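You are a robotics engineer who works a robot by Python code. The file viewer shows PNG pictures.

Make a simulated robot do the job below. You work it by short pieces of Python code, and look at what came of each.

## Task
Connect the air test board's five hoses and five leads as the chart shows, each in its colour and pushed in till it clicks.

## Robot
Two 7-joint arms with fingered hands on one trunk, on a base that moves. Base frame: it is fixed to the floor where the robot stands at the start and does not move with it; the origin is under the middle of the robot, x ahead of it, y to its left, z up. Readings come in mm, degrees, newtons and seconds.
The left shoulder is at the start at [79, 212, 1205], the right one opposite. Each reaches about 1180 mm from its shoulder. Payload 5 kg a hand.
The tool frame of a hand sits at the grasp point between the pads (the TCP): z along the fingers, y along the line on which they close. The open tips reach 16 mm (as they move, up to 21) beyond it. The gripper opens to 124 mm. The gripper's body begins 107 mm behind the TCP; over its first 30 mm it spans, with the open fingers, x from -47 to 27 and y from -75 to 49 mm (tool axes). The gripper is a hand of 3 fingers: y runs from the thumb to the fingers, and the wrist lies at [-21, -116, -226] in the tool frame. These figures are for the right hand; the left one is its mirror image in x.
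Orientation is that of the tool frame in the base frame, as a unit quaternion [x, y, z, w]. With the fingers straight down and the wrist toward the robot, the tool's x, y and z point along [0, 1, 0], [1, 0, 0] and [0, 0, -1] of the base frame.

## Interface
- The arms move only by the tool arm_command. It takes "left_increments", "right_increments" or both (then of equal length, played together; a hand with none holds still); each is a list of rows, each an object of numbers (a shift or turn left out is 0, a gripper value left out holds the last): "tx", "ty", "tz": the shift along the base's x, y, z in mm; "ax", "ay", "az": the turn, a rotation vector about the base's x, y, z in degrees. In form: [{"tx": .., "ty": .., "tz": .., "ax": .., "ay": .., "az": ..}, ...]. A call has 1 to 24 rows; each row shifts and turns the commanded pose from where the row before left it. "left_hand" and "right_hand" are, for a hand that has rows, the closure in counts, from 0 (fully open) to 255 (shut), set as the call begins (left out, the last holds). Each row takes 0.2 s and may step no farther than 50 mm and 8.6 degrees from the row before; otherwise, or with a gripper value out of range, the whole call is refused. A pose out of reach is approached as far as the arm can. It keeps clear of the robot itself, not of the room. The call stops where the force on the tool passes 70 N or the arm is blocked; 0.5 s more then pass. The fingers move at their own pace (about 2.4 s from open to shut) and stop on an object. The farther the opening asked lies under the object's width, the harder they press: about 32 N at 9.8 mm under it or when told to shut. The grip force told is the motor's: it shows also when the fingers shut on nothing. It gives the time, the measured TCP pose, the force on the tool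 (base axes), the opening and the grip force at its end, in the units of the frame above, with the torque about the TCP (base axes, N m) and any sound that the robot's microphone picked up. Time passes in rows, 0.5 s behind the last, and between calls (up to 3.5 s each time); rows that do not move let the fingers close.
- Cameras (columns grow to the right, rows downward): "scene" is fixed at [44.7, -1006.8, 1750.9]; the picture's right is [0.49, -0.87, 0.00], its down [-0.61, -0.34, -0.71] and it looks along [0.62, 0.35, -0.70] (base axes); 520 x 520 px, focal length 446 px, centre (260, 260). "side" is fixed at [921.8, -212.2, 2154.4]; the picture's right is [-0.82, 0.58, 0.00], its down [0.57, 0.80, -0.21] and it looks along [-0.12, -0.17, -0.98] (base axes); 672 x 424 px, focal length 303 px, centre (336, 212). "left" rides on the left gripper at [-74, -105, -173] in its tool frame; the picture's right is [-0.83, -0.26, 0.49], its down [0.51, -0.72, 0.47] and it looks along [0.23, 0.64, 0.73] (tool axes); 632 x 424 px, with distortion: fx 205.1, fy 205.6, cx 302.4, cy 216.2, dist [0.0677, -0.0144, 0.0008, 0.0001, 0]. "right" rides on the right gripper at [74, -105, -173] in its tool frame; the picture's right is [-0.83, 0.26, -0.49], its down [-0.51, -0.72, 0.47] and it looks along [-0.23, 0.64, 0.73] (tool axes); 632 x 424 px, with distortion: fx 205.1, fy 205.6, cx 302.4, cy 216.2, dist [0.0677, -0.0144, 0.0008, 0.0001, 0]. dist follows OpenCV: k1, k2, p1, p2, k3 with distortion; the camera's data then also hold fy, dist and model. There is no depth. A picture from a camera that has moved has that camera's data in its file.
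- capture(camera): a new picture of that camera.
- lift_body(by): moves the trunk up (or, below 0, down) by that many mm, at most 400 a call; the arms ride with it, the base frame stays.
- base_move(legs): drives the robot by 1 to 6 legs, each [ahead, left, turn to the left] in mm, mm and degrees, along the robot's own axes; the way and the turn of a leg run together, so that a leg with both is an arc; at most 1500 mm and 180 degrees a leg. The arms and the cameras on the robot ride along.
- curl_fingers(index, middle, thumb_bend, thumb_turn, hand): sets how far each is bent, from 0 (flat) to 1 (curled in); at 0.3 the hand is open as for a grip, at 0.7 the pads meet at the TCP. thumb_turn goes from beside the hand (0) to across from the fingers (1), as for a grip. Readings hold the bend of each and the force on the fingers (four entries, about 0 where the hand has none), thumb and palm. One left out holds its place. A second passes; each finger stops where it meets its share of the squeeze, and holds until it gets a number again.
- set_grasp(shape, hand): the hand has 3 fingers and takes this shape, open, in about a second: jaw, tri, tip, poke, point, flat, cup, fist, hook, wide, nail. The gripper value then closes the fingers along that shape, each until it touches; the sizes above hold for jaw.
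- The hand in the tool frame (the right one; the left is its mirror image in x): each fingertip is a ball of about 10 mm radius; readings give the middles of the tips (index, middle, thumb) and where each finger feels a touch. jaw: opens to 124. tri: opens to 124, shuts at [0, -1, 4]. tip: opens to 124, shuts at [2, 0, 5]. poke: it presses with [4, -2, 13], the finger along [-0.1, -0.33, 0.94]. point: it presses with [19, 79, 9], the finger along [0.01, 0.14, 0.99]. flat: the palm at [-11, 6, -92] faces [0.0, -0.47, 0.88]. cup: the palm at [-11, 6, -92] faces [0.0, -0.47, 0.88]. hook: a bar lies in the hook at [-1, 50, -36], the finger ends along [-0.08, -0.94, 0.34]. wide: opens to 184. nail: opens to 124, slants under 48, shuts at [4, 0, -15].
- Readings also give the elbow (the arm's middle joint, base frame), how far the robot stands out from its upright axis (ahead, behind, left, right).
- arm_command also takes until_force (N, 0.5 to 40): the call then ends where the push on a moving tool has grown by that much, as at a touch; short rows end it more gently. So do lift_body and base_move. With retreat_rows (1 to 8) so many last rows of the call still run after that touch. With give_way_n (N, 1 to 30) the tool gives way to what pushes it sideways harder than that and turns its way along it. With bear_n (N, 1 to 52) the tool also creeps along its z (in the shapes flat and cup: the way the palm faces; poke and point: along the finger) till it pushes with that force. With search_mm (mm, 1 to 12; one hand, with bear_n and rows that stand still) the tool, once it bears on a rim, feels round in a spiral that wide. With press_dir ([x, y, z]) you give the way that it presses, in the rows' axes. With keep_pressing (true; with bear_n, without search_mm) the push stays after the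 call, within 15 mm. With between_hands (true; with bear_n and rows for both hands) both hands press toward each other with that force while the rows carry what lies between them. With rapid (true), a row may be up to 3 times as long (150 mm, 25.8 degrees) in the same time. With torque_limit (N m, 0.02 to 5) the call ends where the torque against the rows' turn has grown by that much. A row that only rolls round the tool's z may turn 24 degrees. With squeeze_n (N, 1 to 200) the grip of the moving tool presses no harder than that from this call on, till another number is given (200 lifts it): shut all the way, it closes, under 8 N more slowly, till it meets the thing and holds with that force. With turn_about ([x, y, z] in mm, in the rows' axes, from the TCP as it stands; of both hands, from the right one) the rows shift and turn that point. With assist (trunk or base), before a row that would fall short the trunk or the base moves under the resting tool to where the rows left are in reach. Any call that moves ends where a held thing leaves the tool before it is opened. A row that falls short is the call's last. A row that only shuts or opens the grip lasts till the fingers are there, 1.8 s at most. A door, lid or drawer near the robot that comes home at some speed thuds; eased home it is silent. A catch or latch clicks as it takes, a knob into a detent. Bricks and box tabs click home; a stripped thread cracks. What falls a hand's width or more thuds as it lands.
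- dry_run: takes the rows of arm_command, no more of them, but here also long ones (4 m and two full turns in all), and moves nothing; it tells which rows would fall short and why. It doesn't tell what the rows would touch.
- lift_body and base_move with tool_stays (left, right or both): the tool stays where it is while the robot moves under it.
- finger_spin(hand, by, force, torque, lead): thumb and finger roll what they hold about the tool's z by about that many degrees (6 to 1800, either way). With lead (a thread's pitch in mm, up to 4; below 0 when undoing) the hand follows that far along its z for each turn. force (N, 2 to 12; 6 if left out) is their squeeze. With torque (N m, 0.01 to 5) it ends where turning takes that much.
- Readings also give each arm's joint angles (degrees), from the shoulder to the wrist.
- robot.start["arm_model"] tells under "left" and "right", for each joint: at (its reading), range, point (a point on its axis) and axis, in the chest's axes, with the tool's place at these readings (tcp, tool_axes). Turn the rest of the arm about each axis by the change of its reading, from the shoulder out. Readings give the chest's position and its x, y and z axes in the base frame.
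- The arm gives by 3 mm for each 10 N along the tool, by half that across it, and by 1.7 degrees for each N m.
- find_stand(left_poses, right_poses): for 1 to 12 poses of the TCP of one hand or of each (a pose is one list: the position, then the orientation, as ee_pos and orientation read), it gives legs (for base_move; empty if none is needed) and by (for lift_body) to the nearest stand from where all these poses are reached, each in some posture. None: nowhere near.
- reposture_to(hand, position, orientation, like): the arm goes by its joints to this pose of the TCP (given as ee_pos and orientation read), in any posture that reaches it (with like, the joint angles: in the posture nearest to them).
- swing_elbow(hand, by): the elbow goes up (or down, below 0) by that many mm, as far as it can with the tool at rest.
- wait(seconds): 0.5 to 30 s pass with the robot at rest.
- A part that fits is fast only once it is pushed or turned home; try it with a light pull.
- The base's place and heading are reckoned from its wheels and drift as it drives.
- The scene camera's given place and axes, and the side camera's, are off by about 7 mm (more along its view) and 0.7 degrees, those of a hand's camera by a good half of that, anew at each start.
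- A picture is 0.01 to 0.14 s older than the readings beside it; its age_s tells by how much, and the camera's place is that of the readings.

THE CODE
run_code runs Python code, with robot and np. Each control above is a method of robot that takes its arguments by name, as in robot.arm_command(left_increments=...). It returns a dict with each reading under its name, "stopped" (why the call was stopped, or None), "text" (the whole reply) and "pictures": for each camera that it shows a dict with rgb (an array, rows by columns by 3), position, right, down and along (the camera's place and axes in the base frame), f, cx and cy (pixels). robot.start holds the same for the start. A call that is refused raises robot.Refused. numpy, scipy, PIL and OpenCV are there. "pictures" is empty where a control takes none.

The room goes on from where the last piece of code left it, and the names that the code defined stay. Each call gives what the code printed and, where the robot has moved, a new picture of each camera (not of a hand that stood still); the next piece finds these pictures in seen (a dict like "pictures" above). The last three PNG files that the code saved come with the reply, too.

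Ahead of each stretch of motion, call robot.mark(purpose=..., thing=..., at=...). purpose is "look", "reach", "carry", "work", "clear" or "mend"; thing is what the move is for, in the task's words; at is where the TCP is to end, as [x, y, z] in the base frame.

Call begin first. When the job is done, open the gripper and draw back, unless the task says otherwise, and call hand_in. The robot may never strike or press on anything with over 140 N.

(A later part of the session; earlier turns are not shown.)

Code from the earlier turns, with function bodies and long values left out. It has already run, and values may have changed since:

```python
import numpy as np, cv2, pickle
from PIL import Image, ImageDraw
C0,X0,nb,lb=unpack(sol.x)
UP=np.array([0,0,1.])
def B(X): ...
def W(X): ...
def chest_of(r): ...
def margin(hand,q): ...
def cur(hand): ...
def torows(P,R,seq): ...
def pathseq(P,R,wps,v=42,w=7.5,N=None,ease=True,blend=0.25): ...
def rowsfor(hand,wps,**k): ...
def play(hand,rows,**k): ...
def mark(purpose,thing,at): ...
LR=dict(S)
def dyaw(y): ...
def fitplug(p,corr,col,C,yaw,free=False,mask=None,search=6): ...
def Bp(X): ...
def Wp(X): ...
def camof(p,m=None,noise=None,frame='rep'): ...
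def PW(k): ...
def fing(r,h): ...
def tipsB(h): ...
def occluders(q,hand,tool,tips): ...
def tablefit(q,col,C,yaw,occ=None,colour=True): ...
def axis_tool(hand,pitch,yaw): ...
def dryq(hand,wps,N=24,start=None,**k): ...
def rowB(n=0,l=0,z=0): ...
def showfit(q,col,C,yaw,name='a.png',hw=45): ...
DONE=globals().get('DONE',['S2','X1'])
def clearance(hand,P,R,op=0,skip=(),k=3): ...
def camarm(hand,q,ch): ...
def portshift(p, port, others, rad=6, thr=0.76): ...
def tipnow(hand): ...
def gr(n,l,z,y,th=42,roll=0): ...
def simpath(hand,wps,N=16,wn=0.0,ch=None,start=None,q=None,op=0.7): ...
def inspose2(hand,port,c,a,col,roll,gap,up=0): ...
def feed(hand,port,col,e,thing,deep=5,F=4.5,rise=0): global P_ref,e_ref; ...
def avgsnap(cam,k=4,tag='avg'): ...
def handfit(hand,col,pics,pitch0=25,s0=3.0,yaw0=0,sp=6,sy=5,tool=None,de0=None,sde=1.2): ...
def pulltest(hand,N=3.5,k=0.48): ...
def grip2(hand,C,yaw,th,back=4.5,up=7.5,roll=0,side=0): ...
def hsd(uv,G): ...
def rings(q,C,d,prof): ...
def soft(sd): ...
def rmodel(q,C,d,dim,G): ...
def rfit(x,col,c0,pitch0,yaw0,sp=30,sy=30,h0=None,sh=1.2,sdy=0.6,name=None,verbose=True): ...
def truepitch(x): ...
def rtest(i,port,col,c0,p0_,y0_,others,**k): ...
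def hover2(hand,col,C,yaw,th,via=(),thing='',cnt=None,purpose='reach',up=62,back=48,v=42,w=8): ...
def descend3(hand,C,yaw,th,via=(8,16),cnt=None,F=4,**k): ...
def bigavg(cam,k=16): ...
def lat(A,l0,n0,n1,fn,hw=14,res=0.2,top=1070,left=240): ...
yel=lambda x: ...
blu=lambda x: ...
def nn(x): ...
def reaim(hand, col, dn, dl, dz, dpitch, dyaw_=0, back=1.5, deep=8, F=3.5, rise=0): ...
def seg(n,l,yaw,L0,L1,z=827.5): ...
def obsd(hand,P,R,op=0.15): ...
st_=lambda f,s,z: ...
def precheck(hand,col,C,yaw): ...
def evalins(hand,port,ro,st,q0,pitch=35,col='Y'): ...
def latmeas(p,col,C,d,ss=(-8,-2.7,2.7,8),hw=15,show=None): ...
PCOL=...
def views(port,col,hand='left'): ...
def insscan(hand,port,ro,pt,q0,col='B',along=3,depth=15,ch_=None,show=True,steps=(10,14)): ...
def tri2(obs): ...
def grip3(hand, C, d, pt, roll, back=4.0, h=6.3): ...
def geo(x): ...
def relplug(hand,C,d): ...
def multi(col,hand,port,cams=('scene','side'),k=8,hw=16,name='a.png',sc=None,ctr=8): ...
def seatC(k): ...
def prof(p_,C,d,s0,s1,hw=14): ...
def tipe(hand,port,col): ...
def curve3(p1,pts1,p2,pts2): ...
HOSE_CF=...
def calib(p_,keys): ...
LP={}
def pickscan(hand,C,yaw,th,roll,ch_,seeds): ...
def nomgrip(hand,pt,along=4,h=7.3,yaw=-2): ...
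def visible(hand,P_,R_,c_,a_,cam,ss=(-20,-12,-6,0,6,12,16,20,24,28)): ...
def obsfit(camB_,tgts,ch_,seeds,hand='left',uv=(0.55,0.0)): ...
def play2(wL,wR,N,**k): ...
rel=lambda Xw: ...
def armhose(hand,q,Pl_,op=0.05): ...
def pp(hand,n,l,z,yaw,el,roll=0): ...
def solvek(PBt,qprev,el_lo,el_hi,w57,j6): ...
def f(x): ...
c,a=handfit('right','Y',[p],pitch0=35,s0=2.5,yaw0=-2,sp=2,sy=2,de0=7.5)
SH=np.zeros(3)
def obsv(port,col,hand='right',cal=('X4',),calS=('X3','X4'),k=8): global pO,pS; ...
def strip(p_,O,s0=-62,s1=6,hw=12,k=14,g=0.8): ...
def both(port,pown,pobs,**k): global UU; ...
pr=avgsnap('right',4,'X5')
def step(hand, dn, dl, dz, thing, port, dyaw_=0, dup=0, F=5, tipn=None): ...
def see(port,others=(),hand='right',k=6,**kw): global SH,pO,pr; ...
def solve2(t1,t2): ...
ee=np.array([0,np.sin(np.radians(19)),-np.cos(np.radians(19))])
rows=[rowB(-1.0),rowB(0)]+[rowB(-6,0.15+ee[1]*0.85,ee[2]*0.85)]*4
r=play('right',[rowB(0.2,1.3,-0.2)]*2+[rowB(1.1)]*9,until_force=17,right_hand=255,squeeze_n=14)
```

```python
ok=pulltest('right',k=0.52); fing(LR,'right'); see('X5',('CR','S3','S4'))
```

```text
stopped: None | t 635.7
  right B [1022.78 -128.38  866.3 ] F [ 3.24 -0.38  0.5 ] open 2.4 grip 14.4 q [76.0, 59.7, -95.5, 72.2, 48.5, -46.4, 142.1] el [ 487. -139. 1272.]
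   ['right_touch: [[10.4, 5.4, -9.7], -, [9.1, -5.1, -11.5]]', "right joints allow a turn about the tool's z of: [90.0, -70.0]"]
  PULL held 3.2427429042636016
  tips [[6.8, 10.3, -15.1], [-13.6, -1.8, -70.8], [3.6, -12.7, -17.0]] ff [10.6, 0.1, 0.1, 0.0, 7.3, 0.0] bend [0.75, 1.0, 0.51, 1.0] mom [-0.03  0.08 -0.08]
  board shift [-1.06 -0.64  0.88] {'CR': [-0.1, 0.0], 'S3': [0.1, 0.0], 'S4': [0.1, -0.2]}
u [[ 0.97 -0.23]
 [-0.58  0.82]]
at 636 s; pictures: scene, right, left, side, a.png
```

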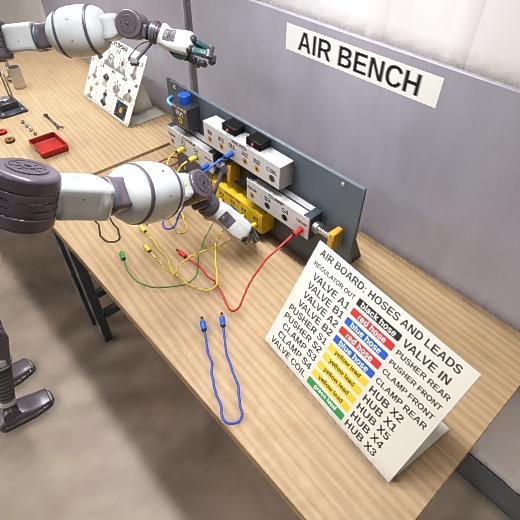

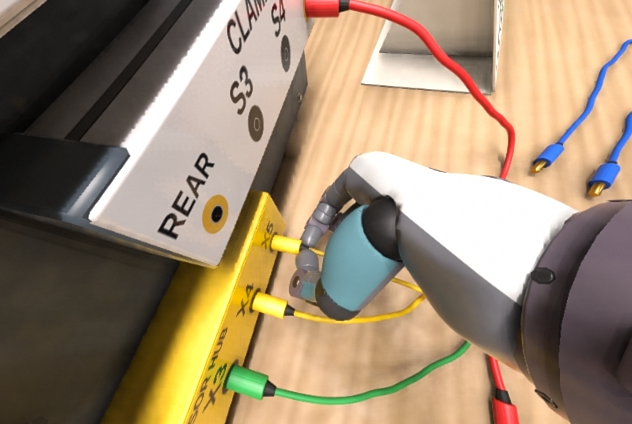

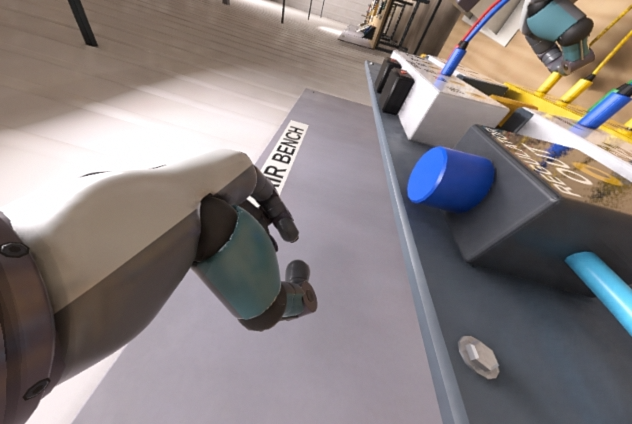

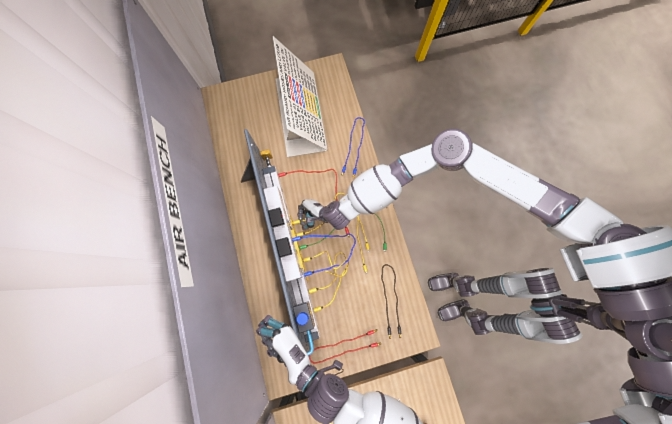

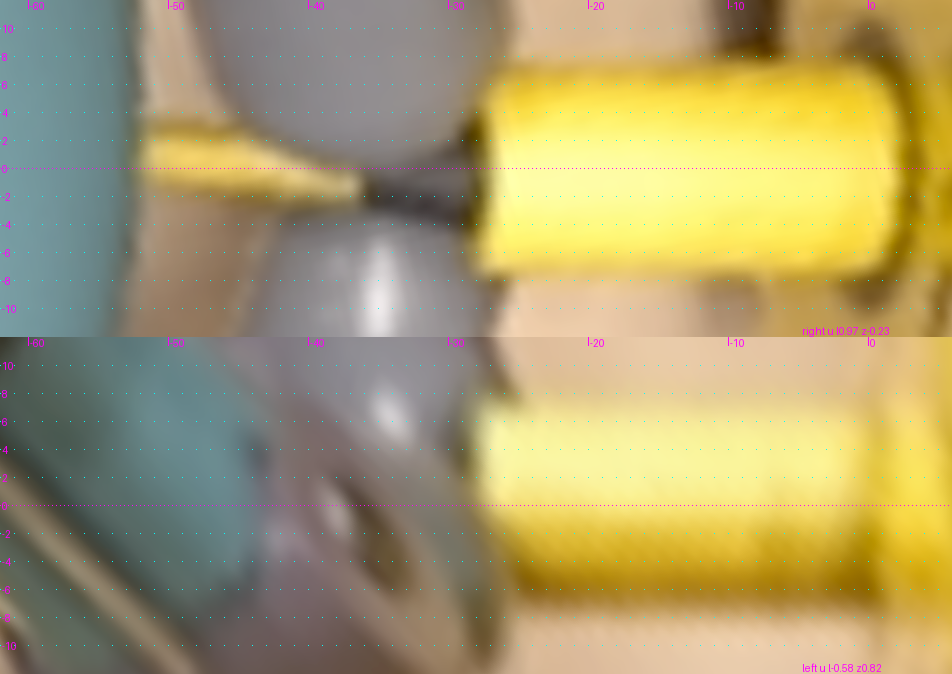

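```python
DONE.append('X5'); ch=chest_of(LR); pS=bigavg('side',6)
HOSE_B1=np.array([[1050,-55,1081],[1020,-54,1081],[985,-52,1073],[947,-46,1049],[903,-40,1001],[867,-35,958],[839,-38,924],[822,-10,907],[838,21,895],[872,56,905],[920,68,945],[980,68,975],[1020,70,981.]])
C_,y_,s=fitplug(camof(pS),None,'Y',Wp([801,112,827.5]),90,search=10); print(Bp(C_),y_,s); LP['Y4a']=(C_,y_)
def hovpose(hand,C,yaw,th,roll=0,up=52,back=34):
    Pg,Rg=grip2(hand,C,yaw,th,back=4,up=5,roll=roll); return (Pg+UP*up-dyaw(yaw)*back,Rg),(Pg,Rg)
def chk(hand,wps,hoses,N=14,start=None,show=False):
    o=simpath(hand,wps,N=N,op=0.2,start=start)
    print('  hoses',[min(armhose(hand,x[2],H_,0.2) for x in o) for H_ in hoses],'margin',round(min(margin(hand,x[2]) for x in o)),'camarm',camarm(hand,o[-1][2],chest_of(LR)),dryq(hand,wps))
    if show:
        for x in o: print('   ',x[0],x[1],x[2],x[4],[armhose(hand,x[2],H_,0.2) for H_ in hoses])
    return o
Hv,Gp=hovpose('right',C_,y_,20); P,R=cur('right')
out_=[(P-R[:,2]*25-nb*8,R),(P-R[:,2]*45-nb*45,R)]
via=[gr(850,-190,1010,30,28,12),gr(760,-50,1020,70,22,4)]
o=chk('right',out_+via+[Hv,Gp],[HOSE_B1,HOSE_CF],N=20,show=True)
```

```text
[808.18 105.35 827.5 ] 96.61580164656414 0.8535149291093069
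  worst ((56, 'hub', 'index'), array([ 987., -158.,  886.]), array([ 77.,  65., -95.,  79.,  47., -48., 143.]), np.float64(0.0), array([ 452., -182., 1284.]))
  end ((62, 'table', 'palm'), array([811., 103., 817.]), array([  70.,   70., -101.,  101.,   54.,  -16.,   53.]), np.float64(0.0), array([ 402., -203., 1276.])) max err 0.0
  hoses [(-5, 'palm'), (86, 'index')] margin 28 camarm (-53, 94) every row is in reach
    (56, 'hub', 'index') [ 987. -158.  886.] [ 77.  65. -95.  79.  47. -48. 143.] [ 452. -182. 1284.] [(55, 'wrist'), (88, 'palm')]
    (89, 'hub', 'index') [ 954. -163.  902.] [ 77.  69. -96.  85.  46. -49. 144.] [ 419. -200. 1298.] [(74, 'thumb'), (91, 'palm')]
    (114, 'hub', 'index') [ 927. -169.  924.] [ 79.  74. -96.  90.  47. -48. 137.] [ 388. -215. 1314.] [(83, 'thumb'), (89, 'index')]
    (128, 'clamp', 'index') [ 907. -175.  947.] [ 80.  78. -96.  93.  49. -47. 128.] [ 361. -225. 1328.] [(92, 'thumb'), (86, 'index')]
    (144, 'clamp', 'index') [ 887. -180.  969.] [ 82.  81. -96.  95.  52. -45. 119.] [ 334. -233. 1340.] [(99, 'thumb'), (98, 'index')]
    (160, 'clamp', 'index') [ 866. -186.  992.] [ 84.  85. -96.  97.  56. -44. 108.] [ 308. -238. 1350.] [(125, 'thumb'), (111, 'index')]
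    (171, 'clamp', 'index') [ 848. -182. 1007.] [ 85.  87. -95. 100.  60. -43.  99.] [ 287. -242. 1357.] [(121, 'thumb'), (142, 'index')]
    (180, 'clamp', 'index') [ 833. -164. 1012.] [ 85.  89. -96. 103.  60. -42.  93.] [ 273. -243. 1360.] [(126, 'thumb'), (156, 'index')]
    (188, 'valves', 'index') [ 819. -142. 1013.] [ 85.  90. -96. 106.  61. -40.  87.] [ 261. -244. 1363.] [(114, 'thumb'), (186, 'index')]
    (197, 'valves', 'index') [ 805. -119. 1015.] [ 85.  92. -96. 108.  61. -39.  81.] [ 252. -245. 1365.] [(122, 'index'), (198, 'index')]
    (207, 'valves', 'index') [ 790.  -97. 1017.] [ 84.  93. -96. 111.  63. -37.  75.] [ 243. -245. 1367.] [(107, 'index'), (228, 'index')]
    (217, 'valves', 'index') [ 776.  -75. 1018.] [ 84.  93. -96. 113.  64. -36.  69.] [ 236. -245. 1368.] [(94, 'index'), (255, 'index')]
    (224, 'valves', 'index') [ 766.  -52. 1015.] [ 84.  94. -96. 115.  65. -35.  63.] [ 236. -245. 1368.] [(96, 'index'), (277, 'index')]
    (218, 'valves', 'index') [770. -27. 991.] [ 83.  91. -97. 115.  65. -31.  58.] [ 257. -244. 1362.] [(72, 'index'), (298, 'palm')]
    (206, 'table', 'palm') [781.  -5. 963.] [ 81.  87. -99. 112.  65. -28.  55.] [ 284. -242. 1352.] [(40, 'index'), (292, 'palm')]
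    (178, 'table', 'palm') [791.  17. 935.] [  80.   84. -100.  110.   65.  -25.   51.] [ 312. -237. 1340.] [(32, 'index'), (301, 'palm')]
    (151, 'table', 'palm') [801.  39. 907.] [  79.   80. -102.  107.   66.  -22.   47.] [ 340. -230. 1327.] [(17, 'index'), (311, 'palm')]
    (123, 'table', 'palm') [810.  61. 878.] [  78.   76. -103.  104.   68.  -19.   42.] [ 368. -221. 1314.] [(0, 'index'), (313, 'fore0')]
    (93, 'table', 'palm') [813.  82. 848.] [  75.   73. -103.  103.   63.  -17.   44.] [ 389. -212. 1298.] [(1, 'middle'), (316, 'fore0')]
    (62, 'table', 'palm') [811. 103. 817.] [  70.   70. -101.  101.   54.  -16.   53.] [ 402. -203. 1276.] [(-5, 'palm'), (310, 'fore0')]
at 636 s; pictures: scene, side
```

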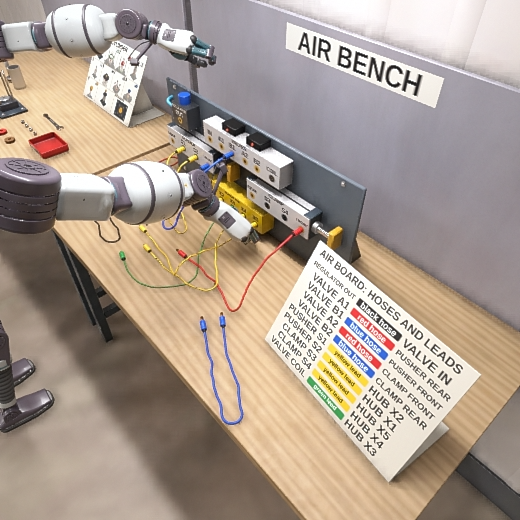

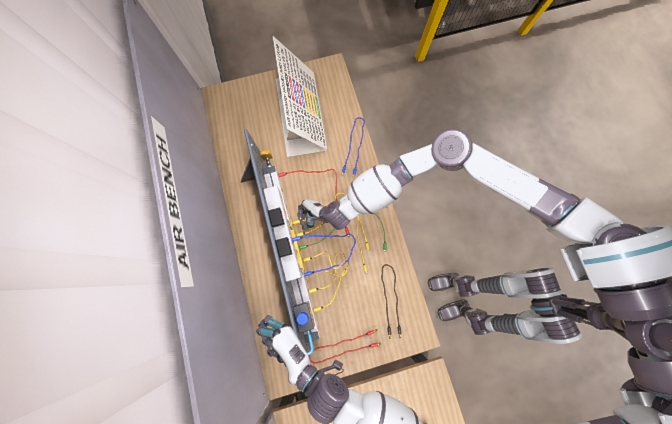

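```python
Hv,Gp=hovpose('right',C_,y_-3,17,roll=-8,up=50,back=8); Hv=(Hv[0]-nb*22,Hv[1])
via=[gr(850,-190,1010,30,28,12),gr(750,-30,1010,70,20,0)]
o=chk('right',out_+via+[Hv,Gp],[HOSE_B1,HOSE_CF],N=20); print([(x[1].tolist(),x[2][4:].tolist(),armhose('right',x[2],HOSE_B1,0.2)) for x in o[-6:]])
```

```text
worst ((56, 'hub', 'index'), array([ 988., -158.,  886.]), array([ 77.,  64., -95.,  79.,  47., -48., 143.]), np.float64(0.0), array([ 452., -182., 1284.]))
  end ((67, 'table', 'palm'), array([813., 102., 818.]), array([ 66.,  71., -99., 105.,  10., -17.,  93.]), np.float64(0.0), array([ 387., -207., 1269.])) max err 0.0
  hoses [(13, 'palm'), (89, 'index')] margin 24 camarm (-64, 86) every row is in reach
[([763.0, 10.0, 964.0], [41.0, -29.0, 76.0], (65, 'index')), ([771.0, 34.0, 937.0], [34.0, -25.0, 79.0], (49, 'index')), ([779.0, 57.0, 910.0], [27.0, -23.0, 82.0], (39, 'index')), ([787.0, 80.0, 882.0], [21.0, -20.0, 85.0], (35, 'middle')), ([799.0, 96.0, 851.0], [14.0, -19.0, 89.0], (20, 'middle')), ([813.0, 102.0, 818.0], [10.0, -17.0, 93.0], (13, 'palm'))]
at 636 s; pictures: scene, side
```

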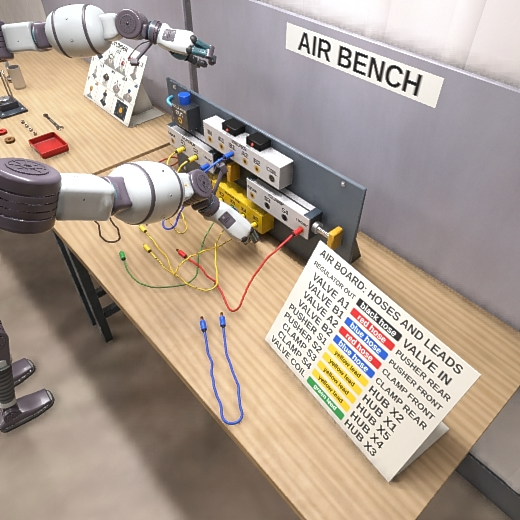

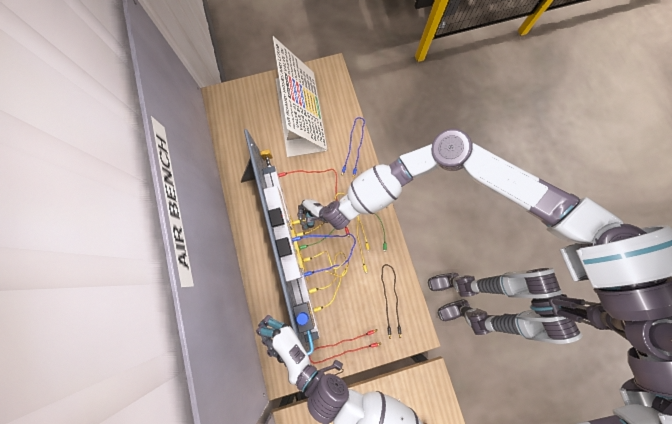

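```python
Hv,Gp=hovpose('right',C_,y_-3,17,roll=-6,up=50,back=8); Hv=(Hv[0]-nb*20,Hv[1])
P,R=cur('right'); mark('clear','yellow lead plug',out_[1][0])
r=play('right',[rowB(1.2),rowB(0)]+torows(P,R,pathseq(P,R,out_,v=16)),right_hand=206,until_force=12)
mark('reach','yellow lead plug for CLAMP S3',Gp[0])
r=play('right',rowsfor('right',via+[Hv],v=38,w=7))
def hovlook(hand,col,C,yaw):
    p=avgsnap(hand,2,'hover'); q=camof(p); oc=occluders(q,hand,cur(hand),LR[hand+'_fingertips'])
    C,y_,s=fitplug(q,None,col,C,yaw,search=10); C,y_,s=tablefit(q,col,C,y_,oc,colour=False); print('plug',Bp(C),round(y_,1),round(s)); showfit(q,col,C,y_); return C,y_
C,y_=hovlook('right','Y',C_,y_)
```

```text
stopped: None | t 639.7
  right B [ 952.61 -141.27  902.5 ] F [0.36 0.46 0.  ] open 23.9 grip 0.1 q [76.6, 69.9, -95.0, 86.1, 45.5, -49.5, 145.2] el [ 419. -179. 1300.]
   ["right joints allow a turn about the tool's z of: [120.0, -70.0]"]
stopped: None | t 643.8
  right B [797.11 116.65 866.6 ] F [-0.05  0.41 -0.6 ] open 23.9 grip 0.1 q [70.6, 76.0, -100.1, 110.6, 26.2, -19.8, 77.9] el [ 364. -197. 1301.]
   ["right joints allow a turn about the tool's z of: [140.0, -360.0]"]
plug [804.13 110.42 827.5 ] 87.1 199
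at 644 s; pictures: scene, right, side, a.png
```

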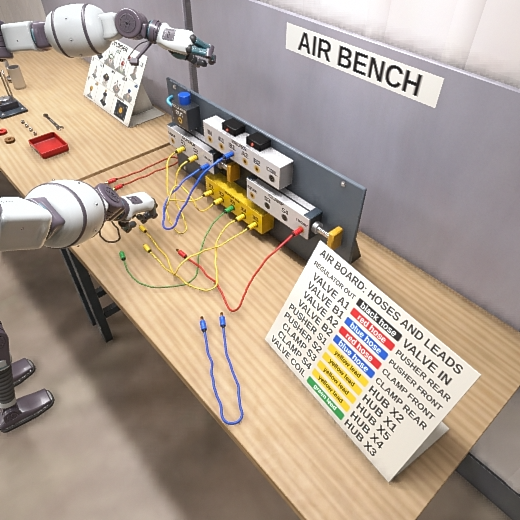

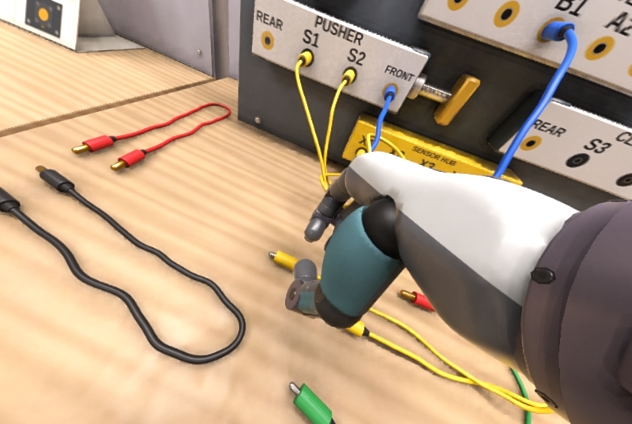

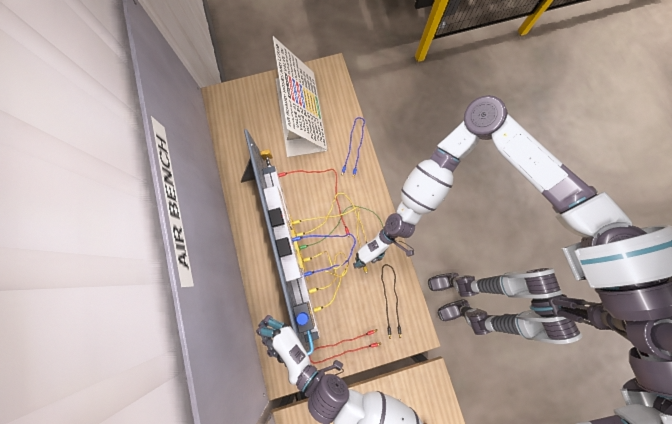

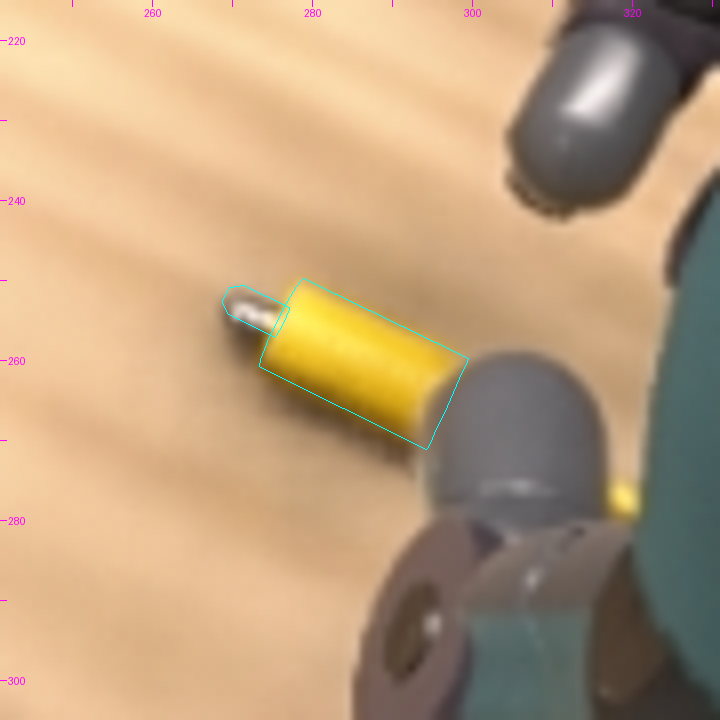

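```python
COL='Y'; C2,y2=descend3('right',C,y_+1,18,via=(4,16),back=5.0,up=5.5,roll=-5,side=0.8); relplug('right',C2,dyaw(y2))
```

```text
stopped: None | t 646.5
  right B [813.74 129.23 817.6 ] F [-0.54  0.01  0.  ] open 23.9 grip 0.1 q [63.1, 71.1, -95.3, 106.5, 14.7, -22.6, 91.9] el [ 387. -181. 1264.]
   ["right joints allow a turn about the tool's z of: [140.0, -330.0]"]
  off [ 1.56  0.51 -0.25] tips [[829.0, 106.5, 834.2], [797.6, 76.4, 868.2], [784.2, 104.9, 832.3]] ff [0.0, 0.0, 0.1, 0.0, 0.0, 0.2]
  plug [804.8 111.1 827.5] 86.2 balls: behind 5.3 left -2.1 up 5.8
  along 5.3 h 5.6 dy -2.4 pitch 18.2
at 646 s; pictures: scene, right, side, a.png
```

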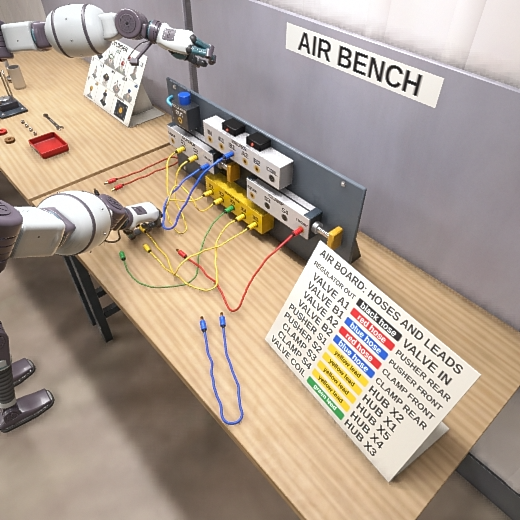

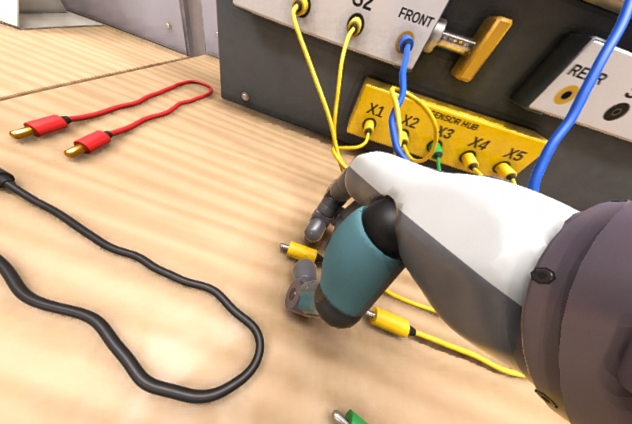

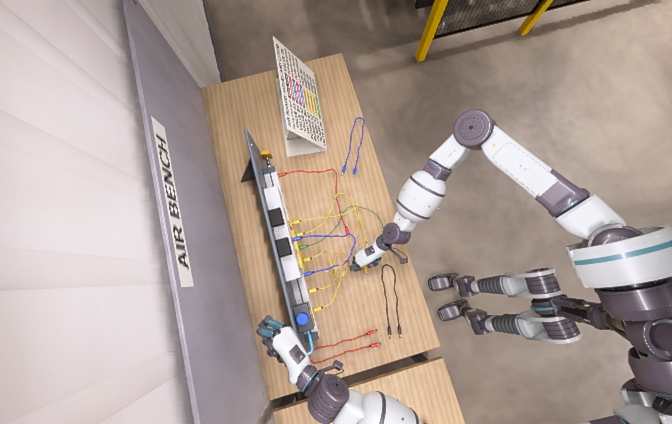

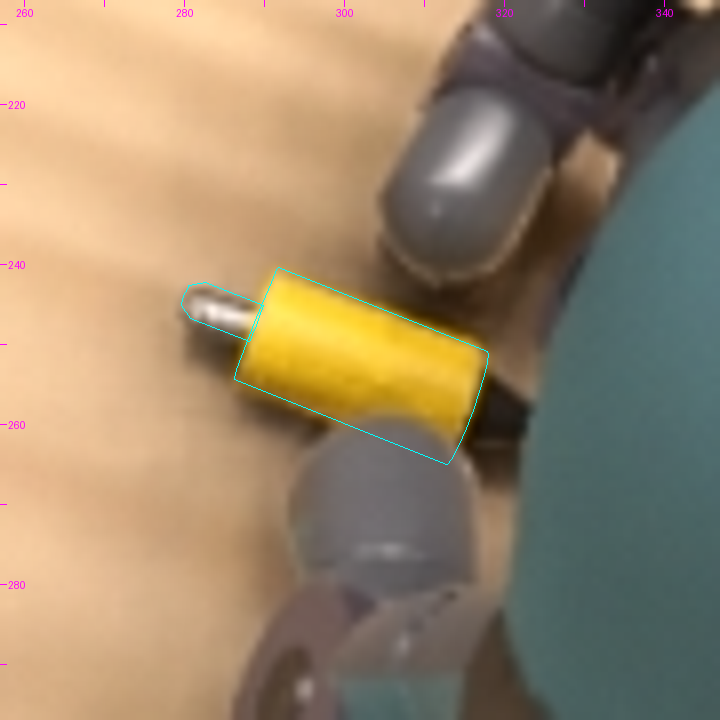

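```python
def close(hand,col,p0,sq=8,dz=0):
    global c,a
    r=play(hand,[dict(tz=dz),dict(tz=0)],**{hand+'_hand':255},squeeze_n=sq); fing(r,hand); print('  tips',tipsB(hand))
    p=avgsnap(hand,2,'shut'); c,a=handfit(hand,col,[p],pitch0=p0,s0=3,sp=1.5,de0=7.3)
close('right','Y',18)
ch=chest_of(LR); P,R=cur('right'); PX,RX=inspose2('right','S3',c,a,'Y',15,22,up=-2); PX=PX+W([-1.3,0,0.5])
wps=[(P+UP*32-nb*14,R),pp('right',755,40,985,70,12,0),pp('right',775,-130,1050,35,10,10),pp('right',890,-210,1015,8,3,15),(PX,RX)]
o=chk('right',wps,[HOSE_B1,HOSE_CF],N=14,show=True); print(clearance('right',PX+nb*32,RX,0,skip=('S3',),k=3))
```

```text
stopped: None | t 648.2
  right B [813.55 129.16 817.9 ] F [0.34 0.23 1.  ] open 6.3 grip 8.1 q [63.0, 71.2, -95.3, 106.5, 14.7, -22.6, 91.9] el [ 387. -181. 1264.]
   ['left_mean force: [-0.03, 0.12, -0.22]', 'right_mean force: [-0.04, -0.23, 0.1]', 'right_touch: [[2.9, 5.3, -8.9], -, [3.3, -9.2, -11.3]]', "right joints allow a turn about the tool's z of: [140.0, -330.0]"]
  tips [[6.0, 12.3, -13.8], [-12.2, -4.8, -64.7], [2.9, -17.6, -16.5]] ff [6.6, 0.0, 0.0, 0.1, 6.4, 0.0] bend [0.74, 0.97, 0.5, 1.0] mom [-0.01 -0.    0.03]
  tips [[819.0, 107.4, 833.9], [797.0, 75.0, 875.0], [789.0, 104.5, 832.8]]
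in hand: centre [ 7.37 -2.72 -6.17] pitch 16.3 yaw 1.4 along 5.3 dy -0.20 h 7.8 (prior 7.3) score 265
  worst ((36, 'sol', 'cam'), array([ 998., -206.,  974.]), array([ 82.,  61., -85.,  67.,  61., -70., 109.]), np.float64(0.0), array([ 486., -163., 1303.]))
  end ((36, 'sol', 'cam'), array([ 998., -206.,  974.]), array([ 82.,  61., -85.,  67.,  61., -70., 109.]), np.float64(0.0), array([ 486., -163., 1303.])) max err 0.0
  hoses [(28, 'index'), (60, 'index')] margin 22 camarm (-107, 9) every row is in reach
    (107, 'table', 'palm') [792. 100. 860.] [ 66.  76. -96. 112.  19. -25.  90.] [ 358. -219. 1290.] [(28, 'index'), (358, 'wrist')]
    (145, 'table', 'palm') [779.  81. 900.] [ 68.  80. -96. 116.  24. -25.  91.] [ 327. -230. 1315.] [(47, 'index'), (366, 'palm')]
    (182, 'table', 'palm') [768.  62. 940.] [ 71.  85. -95. 119.  31. -26.  90.] [ 295. -238. 1338.] [(69, 'index'), (351, 'palm')]
    (217, 'table', 'palm') [758.  38. 979.] [ 73.  90. -94. 122.  38. -27.  90.] [ 261. -242. 1357.] [(89, 'index'), (345, 'palm')]
    (237, 'table', 'palm') [ 760.    0. 1000.] [ 74.  93. -92. 121.  44. -31.  91.] [ 241. -244. 1368.] [(86, 'index'), (311, 'palm')]
    (236, 'valves', 'index') [ 764.  -40. 1016.] [ 76.  94. -91. 120.  48. -35.  92.] [ 229. -244. 1374.] [(94, 'index'), (292, 'index')]
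    (236, 'valves', 'index') [ 769.  -81. 1031.] [ 77.  95. -89. 118.  53. -40.  94.] [ 221. -244. 1379.] [(114, 'index'), (262, 'index')]
    (234, 'valves', 'index') [ 777. -120. 1044.] [ 78.  96. -87. 115.  57. -45.  96.] [ 220. -244. 1380.] [(149, 'index'), (232, 'index')]
    (215, 'valves', 'index') [ 802. -149. 1042.] [ 79.  92. -86. 110.  58. -51. 100.] [ 247. -243. 1371.] [(144, 'thumb'), (202, 'index')]
    (188, 'valves', 'index') [ 836. -172. 1031.] [ 79.  87. -86. 103.  58. -56. 105.] [ 288. -240. 1358.] [(132, 'thumb'), (158, 'index')]
    (160, 'clamp', 'index') [ 870. -196. 1021.] [ 80.  82. -85.  95.  59. -61. 108.] [ 330. -232. 1345.] [(133, 'thumb'), (127, 'index')]
    (122, 'clamp', 'index') [ 911. -209. 1007.] [ 81.  75. -85.  87.  60. -66. 110.] [ 382. -217. 1331.] [(114, 'thumb'), (101, 'index')]
    (81, 'clamp', 'index') [ 955. -207.  991.] [ 81.  68. -85.  78.  61. -68. 110.] [ 434. -194. 1316.] [(105, 'thumb'), (79, 'index')]
    (36, 'sol', 'cam') [ 998. -206.  974.] [ 82.  61. -85.  67.  61. -70. 109.] [ 486. -163. 1303.] [(108, 'thumb'), (60, 'index')]
[(7.4, 'clamp', 'index'), (15.9, 'valves', 'palm'), (25.6, 'sol', 'cam')]
at 648 s; pictures: scene, right, side, fit.png
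```

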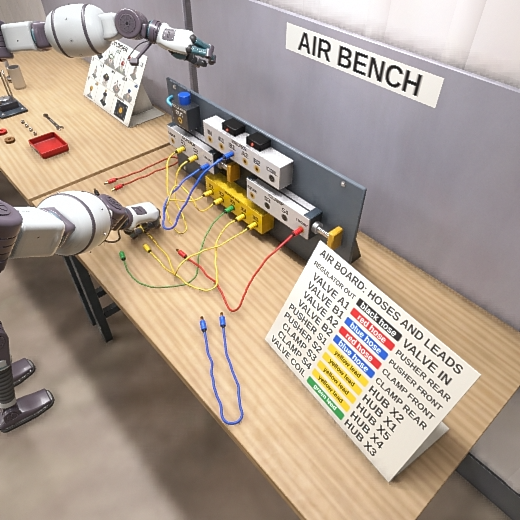

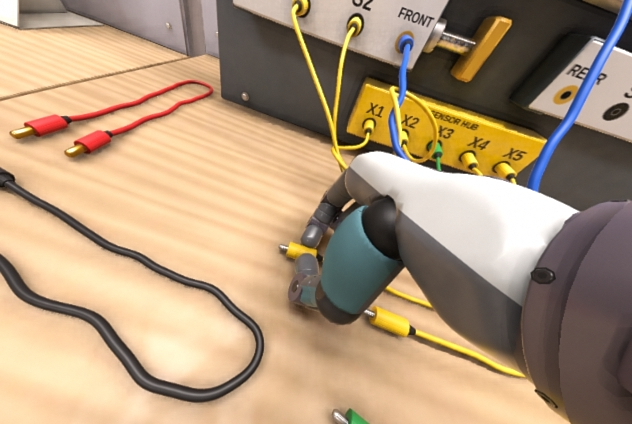

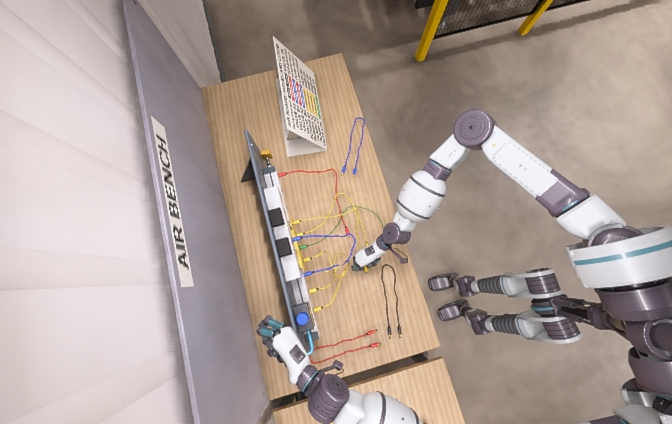

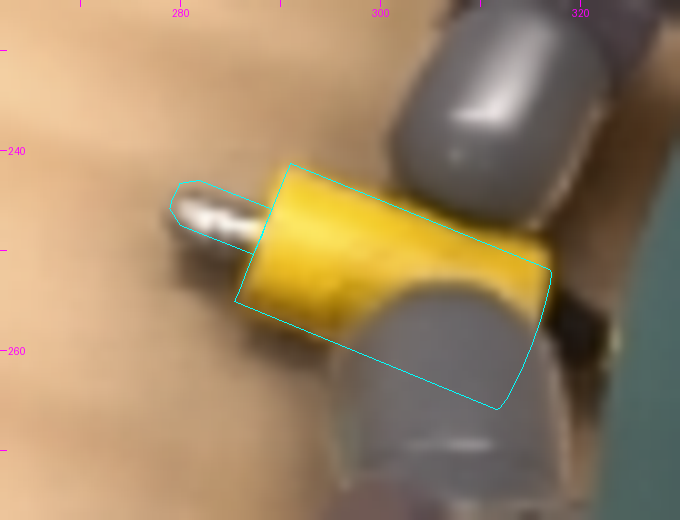

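```python
a=axis_tool('right',17,-1); PX,RX=inspose2('right','S3',c,a,'Y',15,20,up=-2); PX=PX+W([-1.3,0,0.5]); wps[-1]=(PX,RX)
mark('carry','yellow lead plug to CLAMP S3',PW('S3')-nb*15)
r=play('right',rowsfor('right',wps,v=30,w=6),right_hand=255,squeeze_n=200); fing(r,'right')
see('S3',('CR','S4','A2','B2','COIL'),s0=-70); c,a=handfit('right','Y',[pr],pitch0=15,s0=3,yaw0=-1,sp=8,sy=1.5); print(tipe('right','S3','Y')); calib(pO,('PF','B1','X5'))
```

```text
stopped: None | t 653.3
  right B [1004.05 -182.15  975.2 ] F [-0.52  0.23 -0.2 ] open 3.1 grip 14.2 q [82.1, 60.1, -85.7, 66.7, 61.2, -70.8, 111.9] el [ 494. -139. 1300.]
   ['right_touch: [[2.7, 4.3, -9.7], -, [3.3, -8.5, -9.0]]', "right joints allow a turn about the tool's z of: [60.0, -70.0]"]
  tips [[5.9, 11.0, -14.6], [-11.6, -2.7, -71.1], [2.8, -15.0, -16.7]] ff [25.9, 0.1, 0.0, 0.0, 25.2, 0.0] bend [0.74, 1.0, 0.5, 1.0] mom [0.01 0.   0.03]
  board shift [-1.42 -0.24  1.09] {'S3': [-0.1, -0.1], 'CR': [0.3, 0.1], 'S4': [0.0, -0.1], 'B2': [0.0, 0.3], 'COIL': [0.2, -0.1]}
u [[ 0.97 -0.26]
 [-0.42  0.91]]
in hand: centre [ 7.6  -1.92 -6.13] pitch 17.3 yaw -0.6 along 5.9 dy 0.14 h 8.1 (prior 8.3) score 234
(array([-20.74,  -0.37,  -0.16]), array([-0.47, -2.35]))
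   left PF [ 0.   -0.69  0.73] 1.03 -1.5 [1.3 1.  1.  0.8]
   left B1 [-0.   -0.36  0.93] 0.15 4.3 [-0.3 -0.2  0.2  0.9]
   left X5 [-0.   -0.58  0.81] 0.01 -1.3 [ 0.5 -0.2 -0.3  0.1]
at 653 s; pictures: scene, right, side, a.png, fit.png
```

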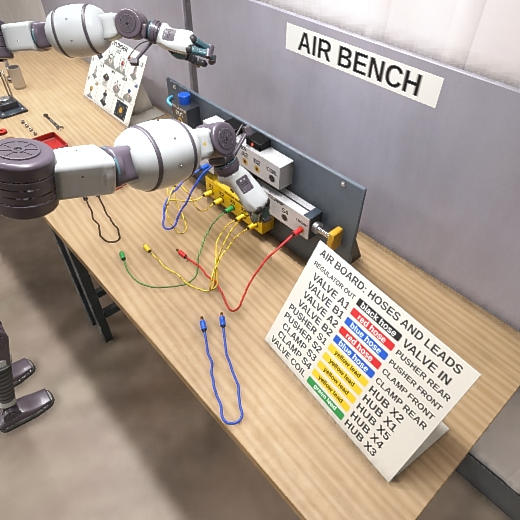

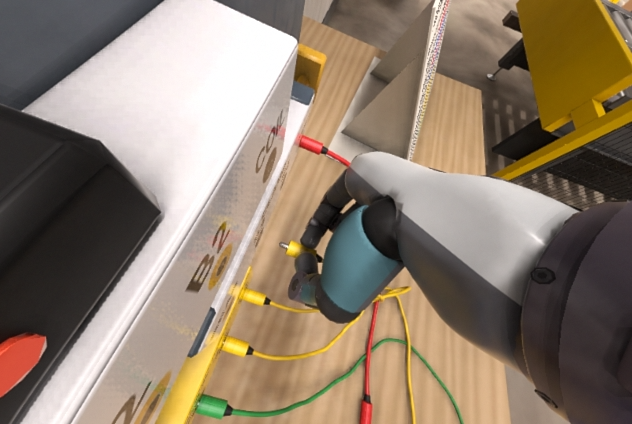

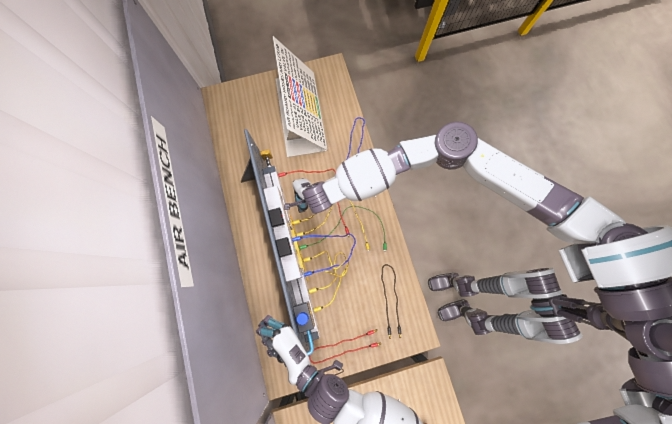

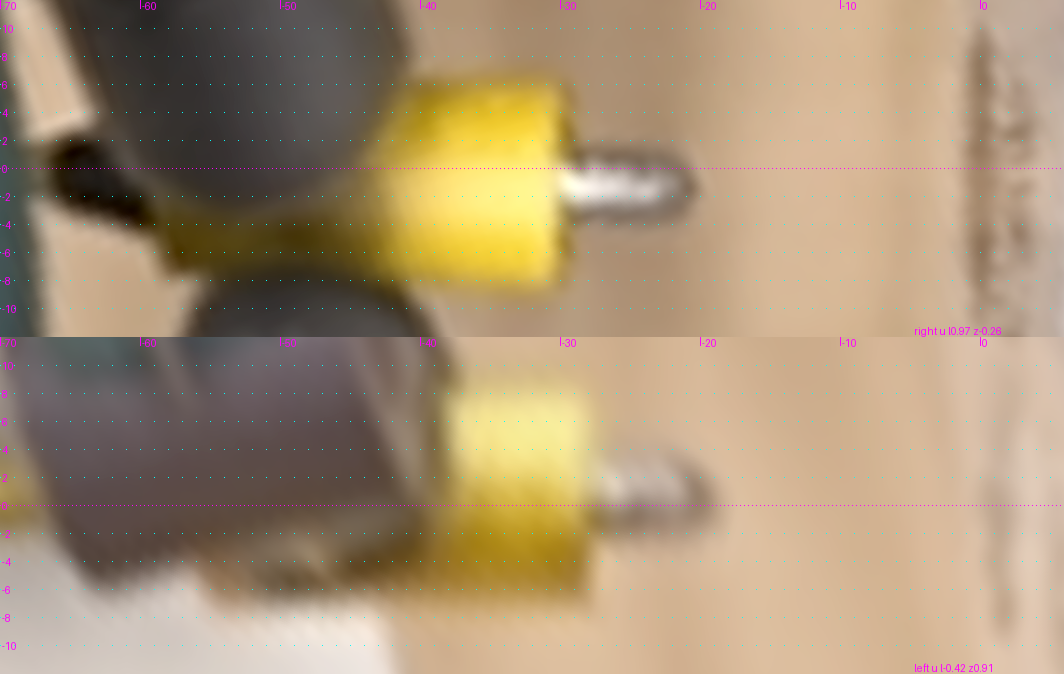

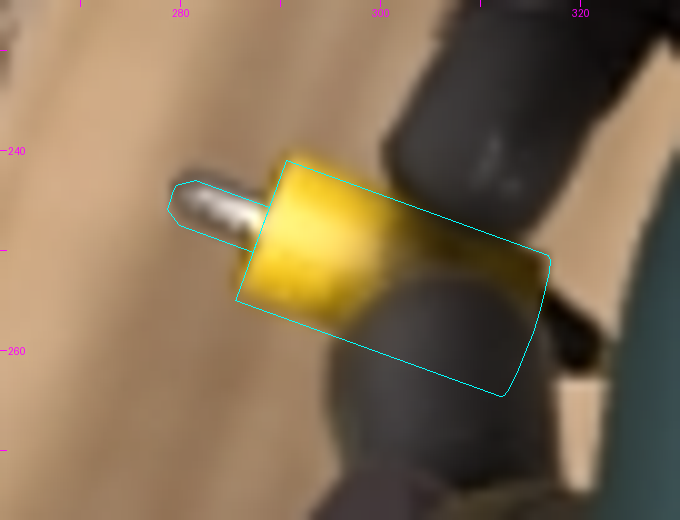

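```python
def see(port,others=(),hand='right',k=6,cal=(),**kw):
    global SH,pr,pO,UU
    pr=avgsnap(hand,4,port); pO=bigavg('left' if hand=='right' else 'right',k)
    if others is not None: SH=portshift(pr,port,others,thr=0.6)
    i1,u1=strip(pr,PW(port)+SH,**kw); _,u2=strip(pO,PW(port),**kw); off=0
    if cal:
        v=[latmeas(pO,PCOL[k_],seatC(k_),nb,ss=(-3,2.7,8))[3] for k_ in cal]; print('  cal',{k_:np.round(x,1).tolist() for k_,x in zip(cal,v)}); off=float(np.mean([x[1:].mean() for x in v]))
    i2,u2=strip(pO,PW(port)+W([0,*(u2*off)]),**kw); Image.fromarray(np.vstack([i1,i2])).save('a.png'); UU=np.array([u1,u2]); print('  u',UU.tolist(),'obs offset %.2f'%off)
r=step('right',15,0.8,-1.2,'yellow lead plug into CLAMP S3','S3',dyaw_=1); see('S3',('CR','S4','A2','B2','COIL'),cal=('PF','B1','X5'))
```

```text
stopped: None | t 654.4
  right B [1020.64 -180.81  972.1 ] F [-0.31 -0.87 -0.4 ] open 3.4 grip 14.8 q [82.1, 58.1, -85.3, 63.6, 61.0, -69.8, 109.8] el [ 510. -127. 1302.]
   ['right_touch: [[2.6, 4.7, -9.5], -, [3.4, -8.0, -8.8]]', "right joints allow a turn about the tool's z of: [50.0, -70.0]"]
  moved [16.59  1.34 -3.1 ] missed by [ 1.6   1.05 -1.9 ]
  board shift [-0.59  1.23 -1.18] {'S4': [-2.7, -11.2], 'B2': [0.5, 0.2], 'COIL': [-0.1, 0.3]}
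  cal {'PF': [0.9, 0.9, 0.7], 'B1': [-0.3, 0.0, 0.8], 'X5': [0.7, 0.7, 0.7]}
  u [[0.9633739161248741, -0.26816170071474416], [-0.4176302116687176, 0.9086170845309602]] obs offset 0.64
at 655 s; pictures: scene, right, side, a.png
```

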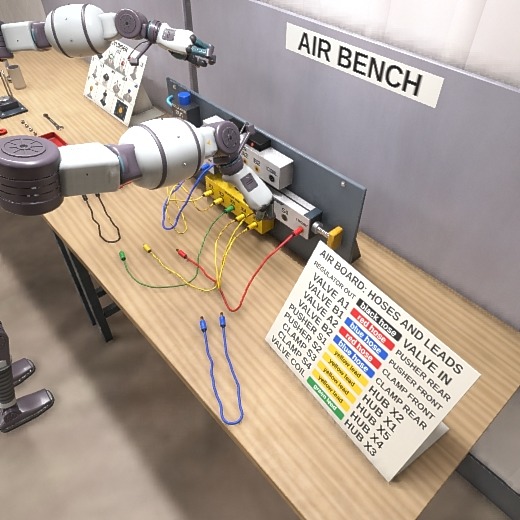

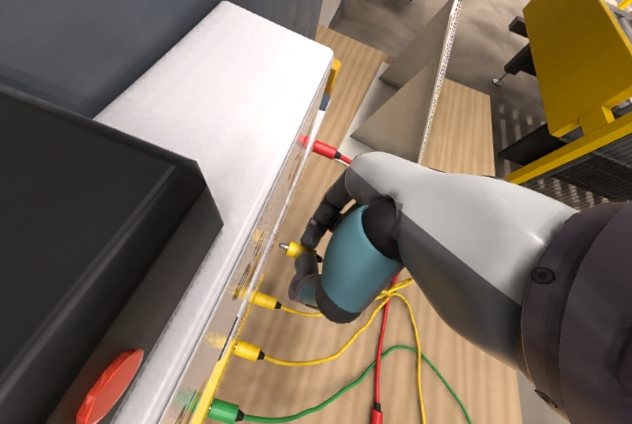

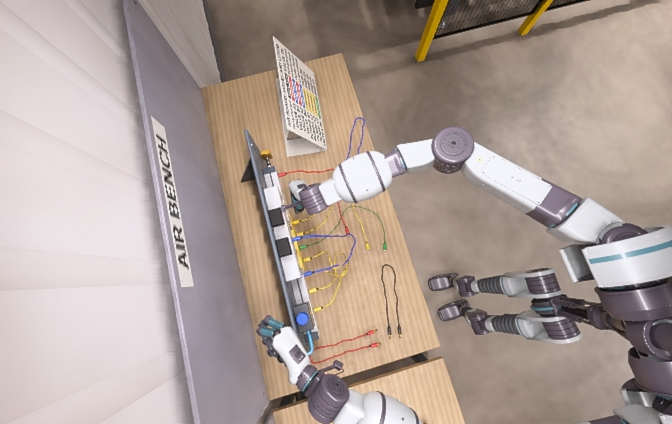

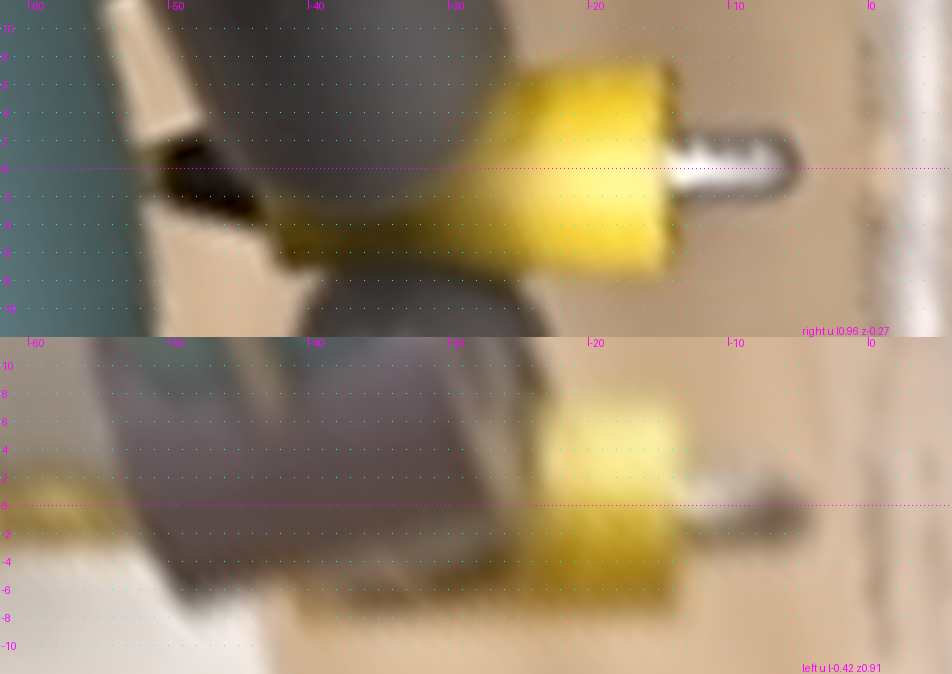

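```python
r=feed('right','S3','Y',np.array([-4.6,0.0,-0.2]),'yellow lead plug into CLAMP S3',deep=5.2,F=3.8); fing(r,'right'); see('S3',None,cal=('PF','B1','X5'))
```

```text
stopped: stopped in row 8 (right hand): the force on the tool changed by as much as was asked; the commanded pose now lies on the row's line, as far along as the tool got | t 657.0
  right B [1027.76 -181.54  973.5 ] F [-0.94 -0.35 -0.2 ] open 2.7 grip 27.0 q [82.1, 57.0, -85.0, 61.7, 61.0, -69.7, 109.0] el [ 516. -122. 1298.]
   ['right_touch: [[3.3, 4.8, -9.2], -, [2.4, -8.0, -7.3]]', "right joints allow a turn about the tool's z of: [50.0, -70.0]", "stopped in row 8 (right hand): the force on the tool changed by as much as was asked; the commanded pose now lies on the row's line, as far along as the tool got"]
  tip at [ 2.52 -0.74  1.2 ]
  tips [[5.9, 11.0, -14.6], [-11.7, -3.0, -70.1], [2.9, -15.3, -16.7]] ff [25.7, 0.0, 0.0, 0.0, 25.2, 0.0] bend [0.75, 1.0, 0.5, 1.0] mom [0.02 0.01 0.  ]
  cal {'PF': [1.2, 1.2, 1.0], 'B1': [0.6, 0.9, 1.8], 'X5': [1.8, 1.9, 2.1]}
  u [[0.9643467706411751, -0.2646418446767948], [-0.41591115579788773, 0.9094052509650827]] obs offset 1.48
at 657 s; pictures: scene, right, side, a.png
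```

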